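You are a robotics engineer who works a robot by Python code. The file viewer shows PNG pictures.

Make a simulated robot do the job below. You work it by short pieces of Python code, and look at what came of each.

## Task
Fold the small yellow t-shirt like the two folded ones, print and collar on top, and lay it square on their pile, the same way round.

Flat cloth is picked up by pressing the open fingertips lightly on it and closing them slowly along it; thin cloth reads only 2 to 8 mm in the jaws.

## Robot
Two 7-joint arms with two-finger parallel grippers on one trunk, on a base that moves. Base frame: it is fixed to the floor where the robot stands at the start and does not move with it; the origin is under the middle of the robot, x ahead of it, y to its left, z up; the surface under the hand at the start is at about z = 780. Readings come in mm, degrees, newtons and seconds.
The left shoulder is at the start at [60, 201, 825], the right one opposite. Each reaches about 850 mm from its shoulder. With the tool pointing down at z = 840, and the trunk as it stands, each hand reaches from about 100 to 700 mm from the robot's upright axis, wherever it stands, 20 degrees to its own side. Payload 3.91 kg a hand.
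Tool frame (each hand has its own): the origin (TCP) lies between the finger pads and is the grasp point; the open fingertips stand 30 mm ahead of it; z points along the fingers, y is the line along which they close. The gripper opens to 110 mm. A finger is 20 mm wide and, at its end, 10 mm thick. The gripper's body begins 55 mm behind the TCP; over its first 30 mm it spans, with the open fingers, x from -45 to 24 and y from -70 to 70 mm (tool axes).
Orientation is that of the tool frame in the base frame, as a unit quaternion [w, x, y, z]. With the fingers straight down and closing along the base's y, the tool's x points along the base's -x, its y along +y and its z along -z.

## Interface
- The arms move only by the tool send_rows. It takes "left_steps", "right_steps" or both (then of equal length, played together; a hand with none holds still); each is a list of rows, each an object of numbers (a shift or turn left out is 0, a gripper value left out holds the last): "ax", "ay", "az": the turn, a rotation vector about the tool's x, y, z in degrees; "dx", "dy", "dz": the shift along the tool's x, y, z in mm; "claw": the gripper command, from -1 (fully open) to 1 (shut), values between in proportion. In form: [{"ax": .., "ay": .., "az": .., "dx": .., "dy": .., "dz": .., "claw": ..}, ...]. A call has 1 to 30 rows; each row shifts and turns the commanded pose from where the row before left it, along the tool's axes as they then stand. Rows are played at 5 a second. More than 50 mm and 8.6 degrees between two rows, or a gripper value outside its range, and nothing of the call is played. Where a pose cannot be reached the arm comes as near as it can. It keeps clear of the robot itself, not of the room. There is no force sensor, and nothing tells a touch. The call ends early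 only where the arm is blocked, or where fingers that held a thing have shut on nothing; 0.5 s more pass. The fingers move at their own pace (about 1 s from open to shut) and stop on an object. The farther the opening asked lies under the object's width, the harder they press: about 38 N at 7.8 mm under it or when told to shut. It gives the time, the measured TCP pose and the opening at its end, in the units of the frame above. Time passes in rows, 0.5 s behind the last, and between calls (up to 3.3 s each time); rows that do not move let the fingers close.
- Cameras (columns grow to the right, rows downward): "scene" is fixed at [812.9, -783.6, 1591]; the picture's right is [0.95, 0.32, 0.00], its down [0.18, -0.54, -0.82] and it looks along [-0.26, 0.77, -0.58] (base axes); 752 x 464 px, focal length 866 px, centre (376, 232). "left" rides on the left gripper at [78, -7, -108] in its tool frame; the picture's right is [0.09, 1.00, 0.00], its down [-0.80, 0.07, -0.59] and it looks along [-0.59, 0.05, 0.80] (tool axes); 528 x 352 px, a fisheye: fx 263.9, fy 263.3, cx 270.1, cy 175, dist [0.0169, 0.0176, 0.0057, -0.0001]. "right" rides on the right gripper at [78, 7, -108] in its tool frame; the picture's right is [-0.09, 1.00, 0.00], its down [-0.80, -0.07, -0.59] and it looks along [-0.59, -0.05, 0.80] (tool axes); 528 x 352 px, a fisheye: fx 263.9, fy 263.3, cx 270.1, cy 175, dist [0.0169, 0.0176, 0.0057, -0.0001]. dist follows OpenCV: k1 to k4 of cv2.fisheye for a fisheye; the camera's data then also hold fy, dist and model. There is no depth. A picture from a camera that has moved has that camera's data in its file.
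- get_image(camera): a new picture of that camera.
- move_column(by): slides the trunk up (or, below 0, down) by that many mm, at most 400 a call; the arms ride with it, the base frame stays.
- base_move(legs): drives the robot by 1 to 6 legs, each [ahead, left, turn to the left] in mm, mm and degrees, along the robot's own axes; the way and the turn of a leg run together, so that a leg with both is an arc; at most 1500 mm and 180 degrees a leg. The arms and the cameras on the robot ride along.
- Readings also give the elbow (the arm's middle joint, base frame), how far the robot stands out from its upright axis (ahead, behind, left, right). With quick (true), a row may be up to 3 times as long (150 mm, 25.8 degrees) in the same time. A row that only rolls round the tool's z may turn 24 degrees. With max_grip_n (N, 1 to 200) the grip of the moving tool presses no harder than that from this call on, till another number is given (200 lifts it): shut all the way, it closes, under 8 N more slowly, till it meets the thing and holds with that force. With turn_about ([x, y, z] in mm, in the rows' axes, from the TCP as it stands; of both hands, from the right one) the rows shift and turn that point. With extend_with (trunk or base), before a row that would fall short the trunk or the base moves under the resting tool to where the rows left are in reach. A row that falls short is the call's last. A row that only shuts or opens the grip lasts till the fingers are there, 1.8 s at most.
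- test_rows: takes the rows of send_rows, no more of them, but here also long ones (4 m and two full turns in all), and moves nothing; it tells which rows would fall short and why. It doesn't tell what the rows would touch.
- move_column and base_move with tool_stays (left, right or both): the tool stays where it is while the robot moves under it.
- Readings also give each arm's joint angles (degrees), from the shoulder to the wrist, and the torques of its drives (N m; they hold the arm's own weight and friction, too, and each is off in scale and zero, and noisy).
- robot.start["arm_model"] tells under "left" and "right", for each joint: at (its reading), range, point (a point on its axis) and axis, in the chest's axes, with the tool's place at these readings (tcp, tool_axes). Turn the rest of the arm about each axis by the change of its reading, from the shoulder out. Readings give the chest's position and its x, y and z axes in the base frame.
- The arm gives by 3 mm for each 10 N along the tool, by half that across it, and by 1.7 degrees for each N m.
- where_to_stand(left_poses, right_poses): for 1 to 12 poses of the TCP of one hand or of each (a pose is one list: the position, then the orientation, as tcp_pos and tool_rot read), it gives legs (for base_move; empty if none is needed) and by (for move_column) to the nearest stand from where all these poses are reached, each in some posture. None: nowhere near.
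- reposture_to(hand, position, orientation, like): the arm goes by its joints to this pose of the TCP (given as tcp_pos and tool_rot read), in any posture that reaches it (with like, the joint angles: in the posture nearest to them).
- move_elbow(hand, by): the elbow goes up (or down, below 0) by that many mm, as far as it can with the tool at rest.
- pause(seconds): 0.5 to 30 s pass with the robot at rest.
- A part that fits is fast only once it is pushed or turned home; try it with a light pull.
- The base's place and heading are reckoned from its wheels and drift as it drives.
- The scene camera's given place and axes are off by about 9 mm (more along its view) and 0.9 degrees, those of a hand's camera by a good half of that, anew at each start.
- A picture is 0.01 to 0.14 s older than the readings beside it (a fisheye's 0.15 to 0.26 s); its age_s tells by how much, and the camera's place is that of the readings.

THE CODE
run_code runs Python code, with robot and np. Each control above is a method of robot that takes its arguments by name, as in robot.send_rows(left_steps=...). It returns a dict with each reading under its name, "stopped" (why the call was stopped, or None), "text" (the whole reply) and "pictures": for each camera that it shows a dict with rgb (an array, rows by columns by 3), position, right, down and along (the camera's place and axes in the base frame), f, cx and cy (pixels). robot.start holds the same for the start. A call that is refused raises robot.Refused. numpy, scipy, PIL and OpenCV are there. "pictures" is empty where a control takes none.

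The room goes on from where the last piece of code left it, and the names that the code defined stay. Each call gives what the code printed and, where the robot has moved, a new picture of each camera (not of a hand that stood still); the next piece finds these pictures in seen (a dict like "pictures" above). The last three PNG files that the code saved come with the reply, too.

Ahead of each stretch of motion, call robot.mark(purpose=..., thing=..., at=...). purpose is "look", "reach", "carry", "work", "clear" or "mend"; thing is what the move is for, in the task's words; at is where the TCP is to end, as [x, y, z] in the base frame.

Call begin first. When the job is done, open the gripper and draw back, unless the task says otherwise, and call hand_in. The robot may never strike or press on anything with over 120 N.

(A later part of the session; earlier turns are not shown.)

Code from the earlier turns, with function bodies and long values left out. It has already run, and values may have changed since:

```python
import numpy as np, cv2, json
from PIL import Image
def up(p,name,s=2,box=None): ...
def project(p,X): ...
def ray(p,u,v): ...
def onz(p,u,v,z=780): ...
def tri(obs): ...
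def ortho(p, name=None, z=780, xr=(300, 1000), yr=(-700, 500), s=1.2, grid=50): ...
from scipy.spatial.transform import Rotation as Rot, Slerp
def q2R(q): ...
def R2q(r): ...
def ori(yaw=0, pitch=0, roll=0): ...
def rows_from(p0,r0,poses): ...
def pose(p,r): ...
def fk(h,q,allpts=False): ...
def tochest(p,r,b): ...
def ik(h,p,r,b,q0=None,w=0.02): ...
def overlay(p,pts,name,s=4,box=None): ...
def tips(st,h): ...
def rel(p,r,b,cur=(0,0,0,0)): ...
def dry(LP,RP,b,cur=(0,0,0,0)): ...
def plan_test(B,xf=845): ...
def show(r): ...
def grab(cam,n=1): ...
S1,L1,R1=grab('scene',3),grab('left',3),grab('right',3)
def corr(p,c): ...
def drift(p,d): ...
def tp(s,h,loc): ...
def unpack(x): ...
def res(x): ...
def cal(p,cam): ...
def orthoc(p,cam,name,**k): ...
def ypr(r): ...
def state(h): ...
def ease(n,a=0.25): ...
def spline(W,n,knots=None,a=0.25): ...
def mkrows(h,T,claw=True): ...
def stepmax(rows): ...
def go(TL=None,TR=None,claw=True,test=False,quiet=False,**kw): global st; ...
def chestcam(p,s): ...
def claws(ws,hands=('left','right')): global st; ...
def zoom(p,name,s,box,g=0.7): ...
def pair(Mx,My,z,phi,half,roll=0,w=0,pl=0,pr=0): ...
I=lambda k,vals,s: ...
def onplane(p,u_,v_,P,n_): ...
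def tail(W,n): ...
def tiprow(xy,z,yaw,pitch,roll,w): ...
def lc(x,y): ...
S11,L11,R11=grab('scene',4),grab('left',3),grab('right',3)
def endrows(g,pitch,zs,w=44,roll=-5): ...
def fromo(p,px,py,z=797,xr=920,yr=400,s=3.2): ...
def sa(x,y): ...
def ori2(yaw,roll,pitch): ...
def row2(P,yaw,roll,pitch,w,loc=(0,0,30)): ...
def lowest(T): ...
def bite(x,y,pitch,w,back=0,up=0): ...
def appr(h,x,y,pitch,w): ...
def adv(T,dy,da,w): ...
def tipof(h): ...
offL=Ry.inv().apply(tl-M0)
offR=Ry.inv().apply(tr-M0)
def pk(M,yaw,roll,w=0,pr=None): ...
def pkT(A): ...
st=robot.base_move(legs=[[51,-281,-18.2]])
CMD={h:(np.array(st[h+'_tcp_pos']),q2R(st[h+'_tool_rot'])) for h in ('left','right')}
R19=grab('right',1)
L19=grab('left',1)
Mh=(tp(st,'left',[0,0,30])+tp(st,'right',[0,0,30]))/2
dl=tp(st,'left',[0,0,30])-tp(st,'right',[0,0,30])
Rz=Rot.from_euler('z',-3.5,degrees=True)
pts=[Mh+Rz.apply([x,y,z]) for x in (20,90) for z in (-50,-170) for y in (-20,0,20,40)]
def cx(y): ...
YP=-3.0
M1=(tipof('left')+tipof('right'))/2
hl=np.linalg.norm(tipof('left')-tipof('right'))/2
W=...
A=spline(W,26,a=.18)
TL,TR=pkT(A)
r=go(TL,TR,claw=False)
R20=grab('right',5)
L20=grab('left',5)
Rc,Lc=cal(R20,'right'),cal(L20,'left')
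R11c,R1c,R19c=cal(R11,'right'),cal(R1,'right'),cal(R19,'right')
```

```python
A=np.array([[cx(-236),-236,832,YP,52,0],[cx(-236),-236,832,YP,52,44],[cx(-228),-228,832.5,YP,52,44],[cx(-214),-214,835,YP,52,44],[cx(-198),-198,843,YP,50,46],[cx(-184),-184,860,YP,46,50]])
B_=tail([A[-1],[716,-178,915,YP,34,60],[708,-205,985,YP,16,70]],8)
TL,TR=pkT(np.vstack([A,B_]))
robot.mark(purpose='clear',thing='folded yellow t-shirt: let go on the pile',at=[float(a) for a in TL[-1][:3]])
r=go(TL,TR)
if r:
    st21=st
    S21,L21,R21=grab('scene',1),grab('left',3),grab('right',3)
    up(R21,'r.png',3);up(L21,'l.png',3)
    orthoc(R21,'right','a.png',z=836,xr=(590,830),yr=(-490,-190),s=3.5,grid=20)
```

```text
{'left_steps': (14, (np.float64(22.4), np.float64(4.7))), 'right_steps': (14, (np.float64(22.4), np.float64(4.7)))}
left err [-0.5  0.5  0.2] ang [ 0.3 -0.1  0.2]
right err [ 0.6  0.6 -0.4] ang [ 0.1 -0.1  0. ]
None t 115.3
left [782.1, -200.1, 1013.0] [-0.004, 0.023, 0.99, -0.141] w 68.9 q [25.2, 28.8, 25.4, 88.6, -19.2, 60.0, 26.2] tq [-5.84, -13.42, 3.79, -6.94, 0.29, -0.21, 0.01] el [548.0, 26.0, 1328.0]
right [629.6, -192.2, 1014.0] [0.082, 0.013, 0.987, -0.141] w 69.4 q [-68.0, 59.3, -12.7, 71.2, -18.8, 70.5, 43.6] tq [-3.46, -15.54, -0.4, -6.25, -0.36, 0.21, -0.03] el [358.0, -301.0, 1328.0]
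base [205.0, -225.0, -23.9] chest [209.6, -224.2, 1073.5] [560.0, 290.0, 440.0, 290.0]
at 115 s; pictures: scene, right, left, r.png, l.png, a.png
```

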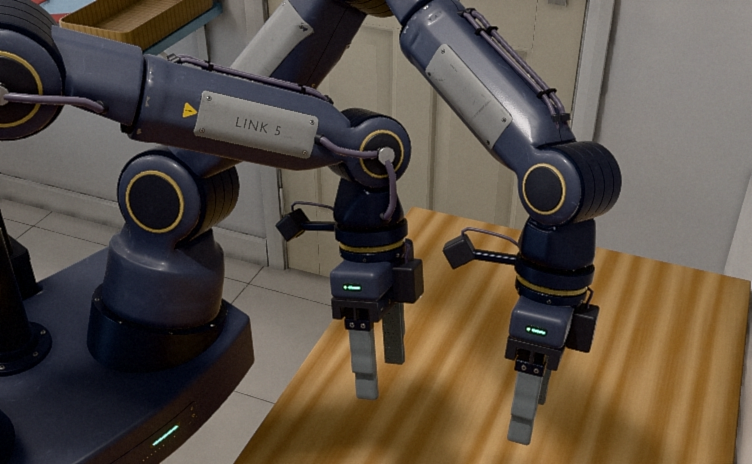

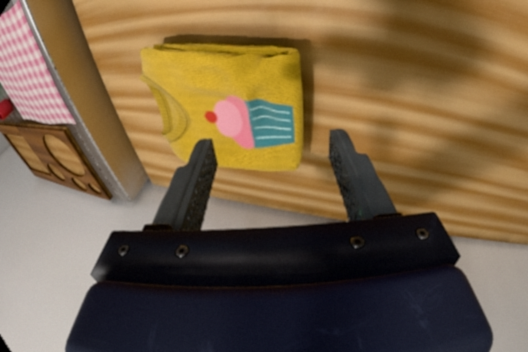

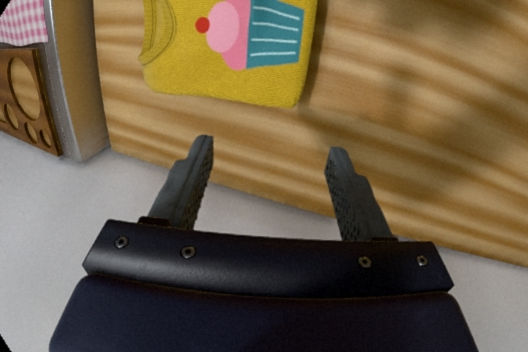

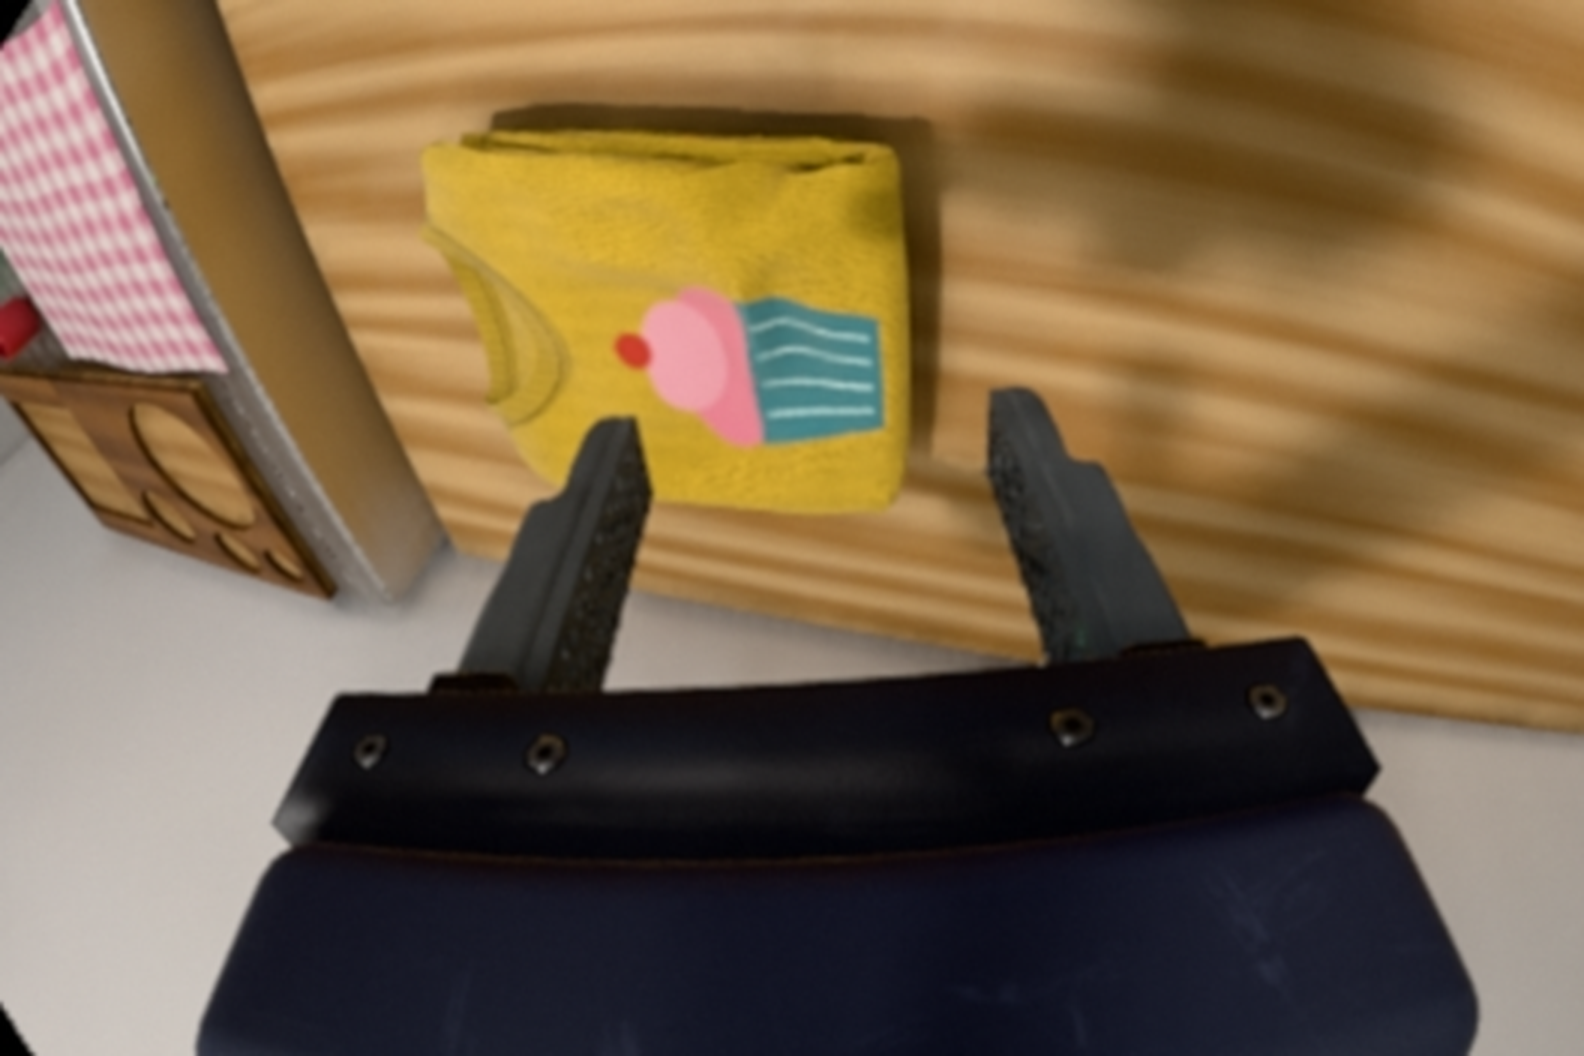

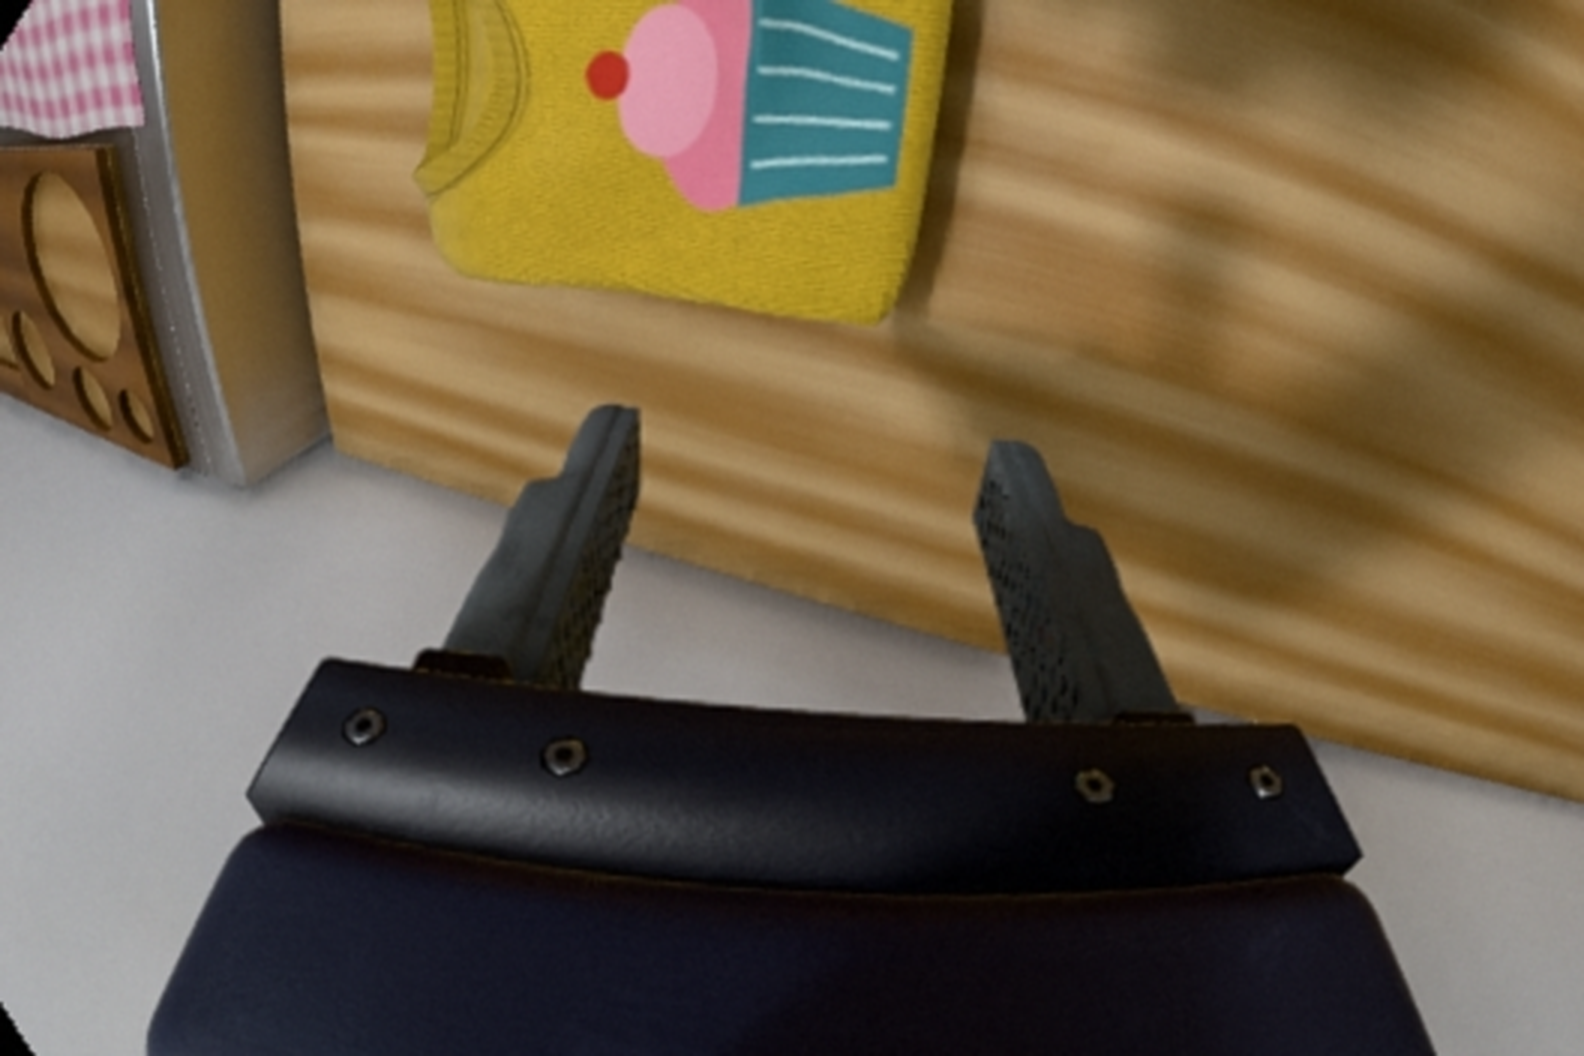

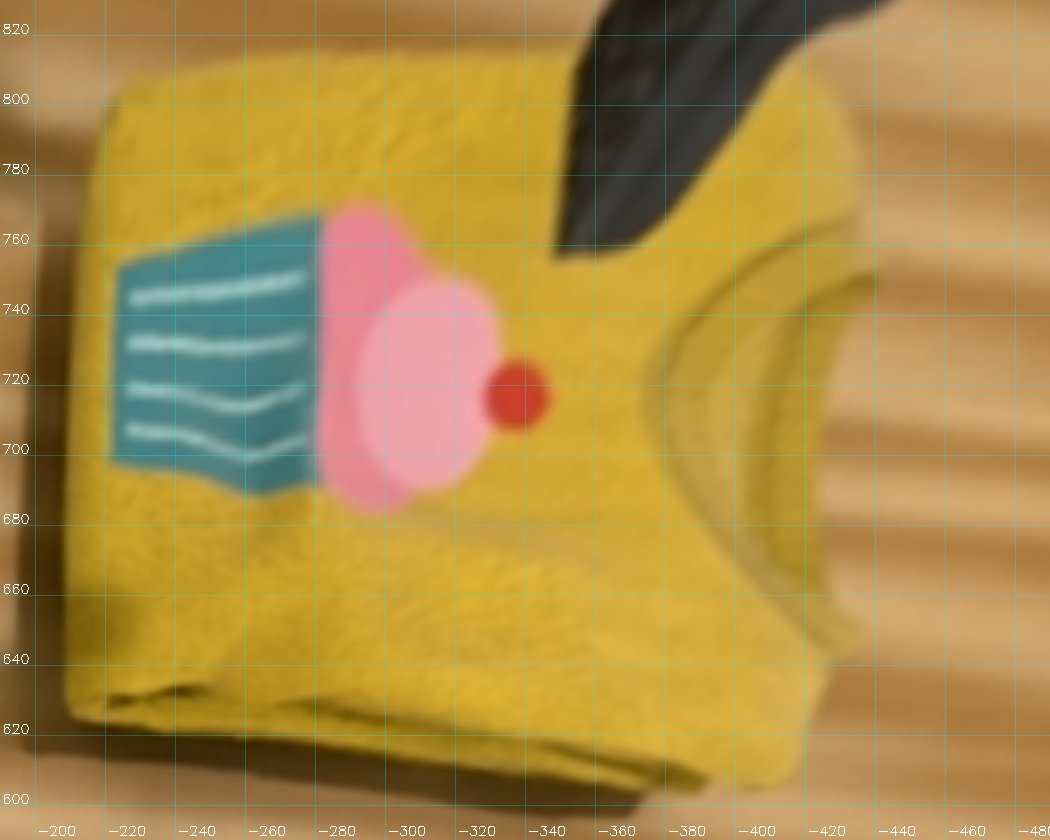

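```python
R21=grab('right',6);L21=grab('left',6);Rc,Lc=cal(R21,'right'),cal(L21,'left')
for nm,a,b in [('cherry',(633,350),(607,75)),('teal far',(884,427),(896,185)),('teal near',(879,320),(912,30)),('rim far',(763,442),(739,204)),('collar far',(486,402),(414,175)),('neck',(569,355),(528,70)),('far fold corner',(885,508),(880,322))]:
    X,e=tri([(Rc,a[0]/3,a[1]/3),(Lc,b[0]/3,b[1]/3)]);print(nm,np.round(X,1),e)
# pile outline measured earlier (present frame)
pile=np.array([[626,-234],[628,-228],[700,-227],[795,-240],[799,-300],[798,-432],[755,-447],[703,-434],[655,-447],[615,-423],[626,-234]])
def draw(p,c,z):
    im=orthoc(p,c,None,z=z,xr=(580,840),yr=(-490,-180),s=2.4,grid=20).copy()
    cv2.polylines(im,[np.c_[(-180-pile[:,1])*2.4,(840-pile[:,0])*2.4].astype(np.int32)],False,(255,0,0),1);return im
Image.fromarray(np.hstack([draw(R21,'right',830),draw(L21,'left',832)])).save('a.png')
zoom(R21,'b.png',7,(125,20,325,185),1)
```

```text
cherry [ 714.8 -336.1  837.9] [array([ 0.1, -0. ]), array([-0.1, -0. ])]
teal far [ 749.2 -222.1  841.2] [array([-0., -0.]), array([0.1, 0. ])]
teal near [ 695.  -220.7  840.6] [array([-0.5, -0. ]), array([0.6, 0.1])]
rim far [ 762.  -279.5  842.3] [array([ 0.2, -0. ]), array([-0.2, -0. ])]
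collar far [ 757.3 -450.7  827.1] [array([ 0.1, -0. ]), array([-0.1,  0. ])]
neck [ 711.2 -365.3  847.4] [array([-0.2,  0.1]), array([0.3, 0. ])]
far fold corner [ 801.9 -224.7  838.7] [array([0.6, 0.1]), array([-0.8, -0.2])]
at 115 s; pictures: a.png, b.png
```

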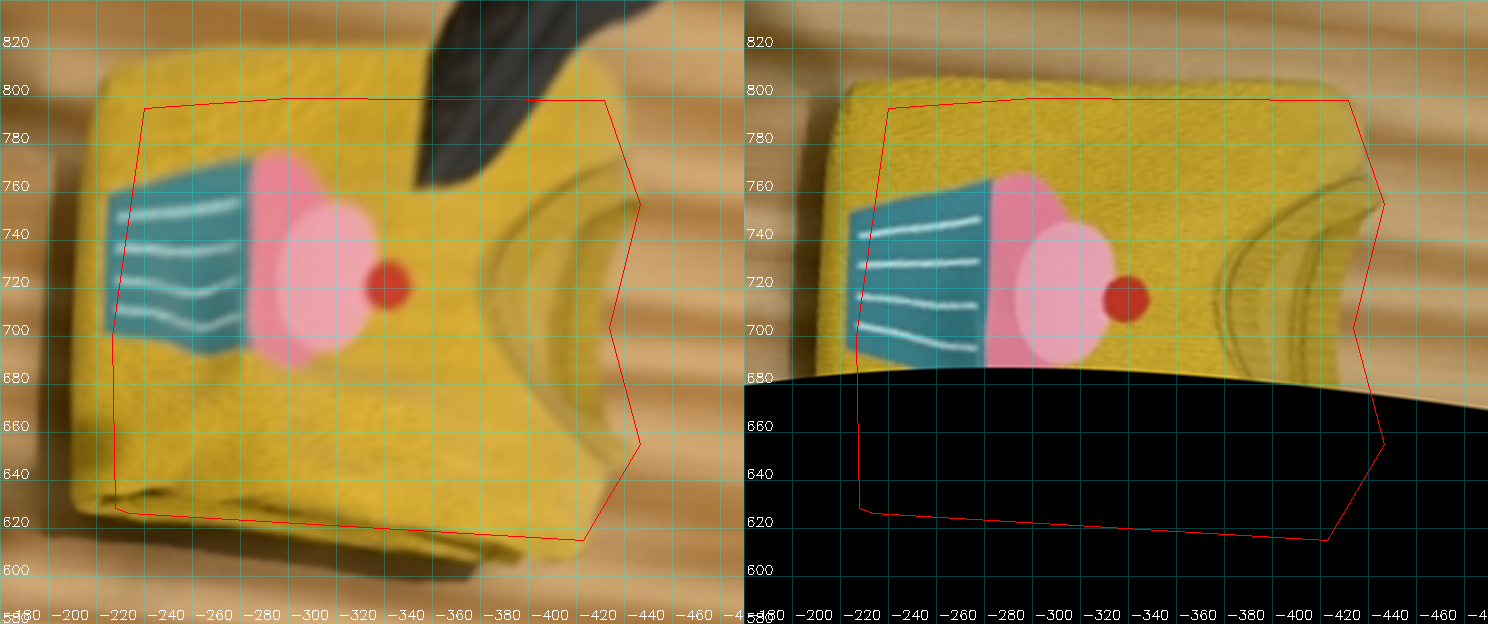

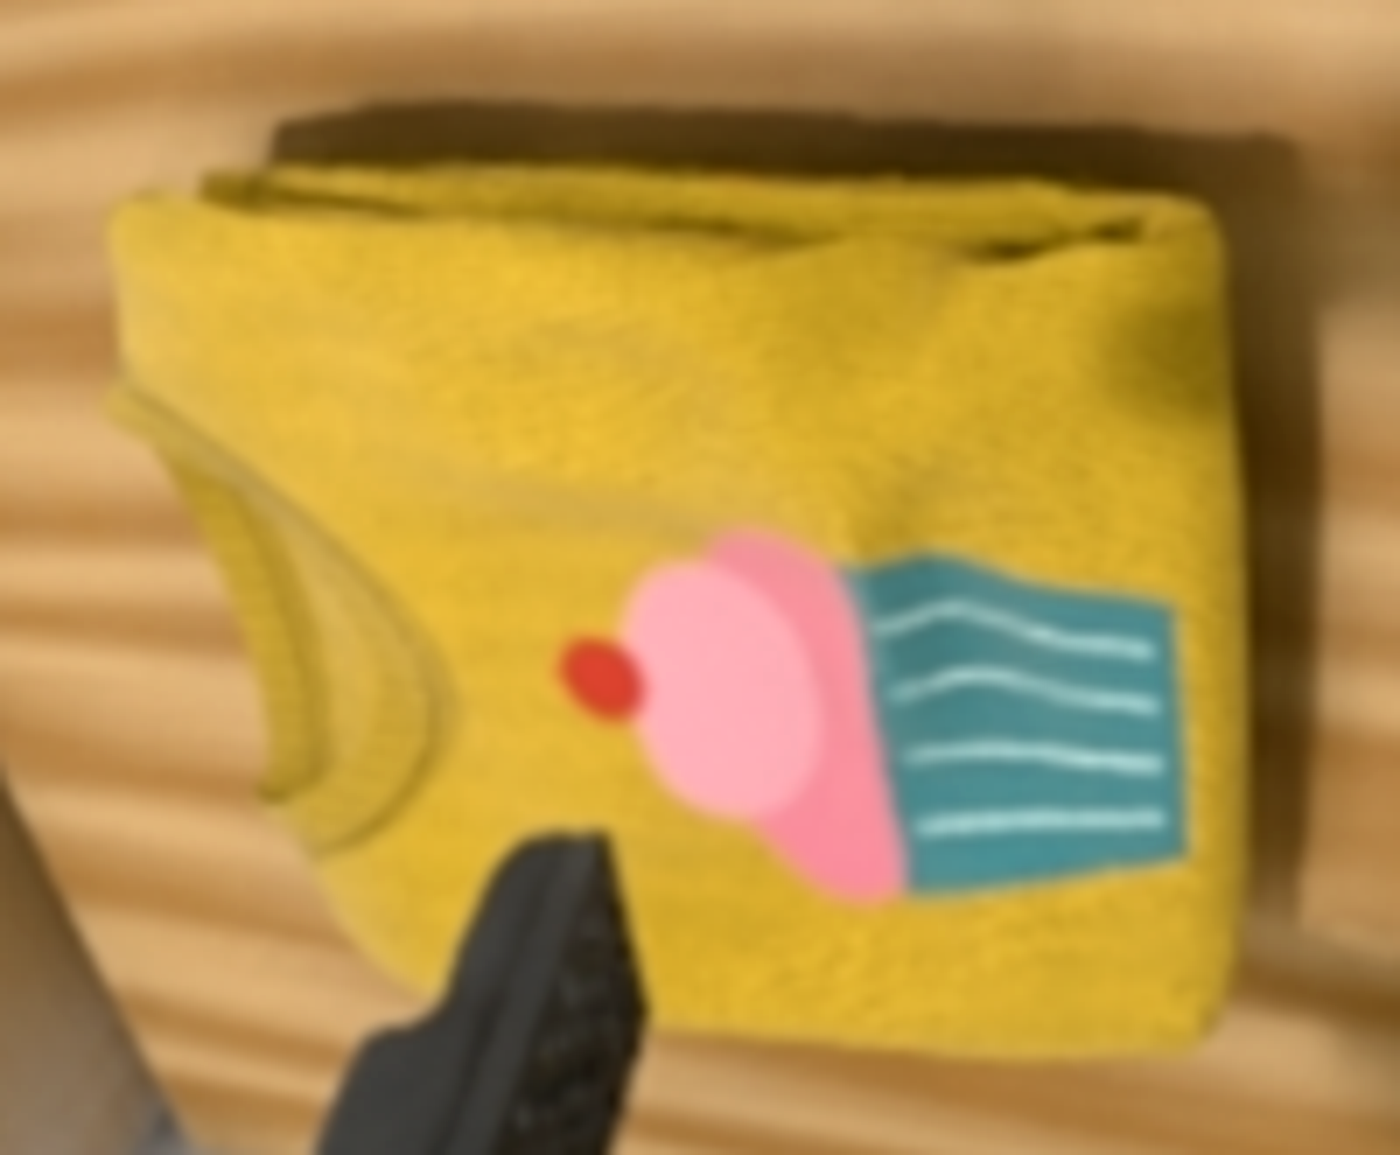

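```python
R20c=cal(R20,'right');L20c=cal(L20,'left')
# silhouette of the top in the last low view, cut with planes x = const
for uv in [(472,185),(490,235),(520,295),(548,350),(568,400)]:
    print(uv,[np.round(onplane(R20c,uv[0]/3,uv[1]/3,np.array([x,0,0]),np.array([1,0,0]))[1:]).tolist() for x in (630,645,660,675)])
print('shoulder corner',tri([(R20c,482/3,157/3),(Rc,125+135/7,20+200/7)]))
print('hem corner',tri([(R20c,140+190/7,30+178/7),(Rc,125+205/7,20+178/7)]))
print('cherry neck',tri([(R20c,597/3,470/3),(Rc,125+440/7,20+780/7)]))
# plane sweep over the part both cameras see
zs=np.arange(815,865,1.5);cost=[]
def g(p,c,z):
    im=orthoc(p,c,None,z=z,xr=(690,800),yr=(-440,-215),s=1,grid=0).astype(np.float32);return im
for z in zs:
    a,b=g(R21,'right',z),g(L21,'left',z)
    a=cv2.GaussianBlur(a,(0,0),1.2)-cv2.GaussianBlur(a,(0,0),6);b=cv2.GaussianBlur(b,(0,0),1.8)-cv2.GaussianBlur(b,(0,0),6)
    f=lambda m:cv2.GaussianBlur(m.sum(-1),(0,0),7)
    cost.append(f(a*b)/np.sqrt(f(a*a)*f(b*b)+1e-6))
cost=np.array(cost);Z=zs[cost.argmax(0)];C=cost.max(0);print(np.where(C>.75,Z,0)[5::15,5::18].astype(int))
```

```text
(472, 185) [[-483.0, 825.0], [-543.0, 811.0], [-604.0, 798.0], [-664.0, 785.0]]
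(490, 235) [[-401.0, 842.0], [-448.0, 832.0], [-495.0, 821.0], [-542.0, 811.0]]
(520, 295) [[-337.0, 854.0], [-373.0, 846.0], [-409.0, 837.0], [-445.0, 829.0]]
(548, 350) [[-296.0, 861.0], [-326.0, 854.0], [-355.0, 847.0], [-384.0, 840.0]]
(568, 400) [[-270.0, 867.0], [-295.0, 861.0], [-320.0, 855.0], [-345.0, 849.0]]
shoulder corner (array([ 604.60007188, -409.7540357 ,  834.23096628]), [array([0.3, 0.9]), array([-0.3, -0.7])])
hem corner (array([ 604.94446363, -392.3380201 ,  832.90045351]), [array([-0.1, -0.4]), array([0.1, 0.3])])
cherry neck (array([ 740.17960111, -386.71995419,  837.24133701]), [array([0.7, 1.9]), array([-1.1, -1.3])])
[[827 837   0 854 852 852   0   0   0   0   0   0 864]
 [833 842 843 843 843   0   0   0   0   0   0   0 855]
 [840 842 843 843 842 842   0   0   0   0   0 839 857]
 [840 840 840 840 840 842 842   0   0   0 839 837 858]
 [840 840 839 839 840 842 842 839   0 836 836 825 857]
 [840 860 837 840 843 839 839 839 839 837 831 825 833]
 [840 842 863 845 842 839 839 837 843 842 836 834 834]]
at 115 s; pictures: none, as the robot has not moved
```

Request:
hand_in()

```text
Handed in.
```

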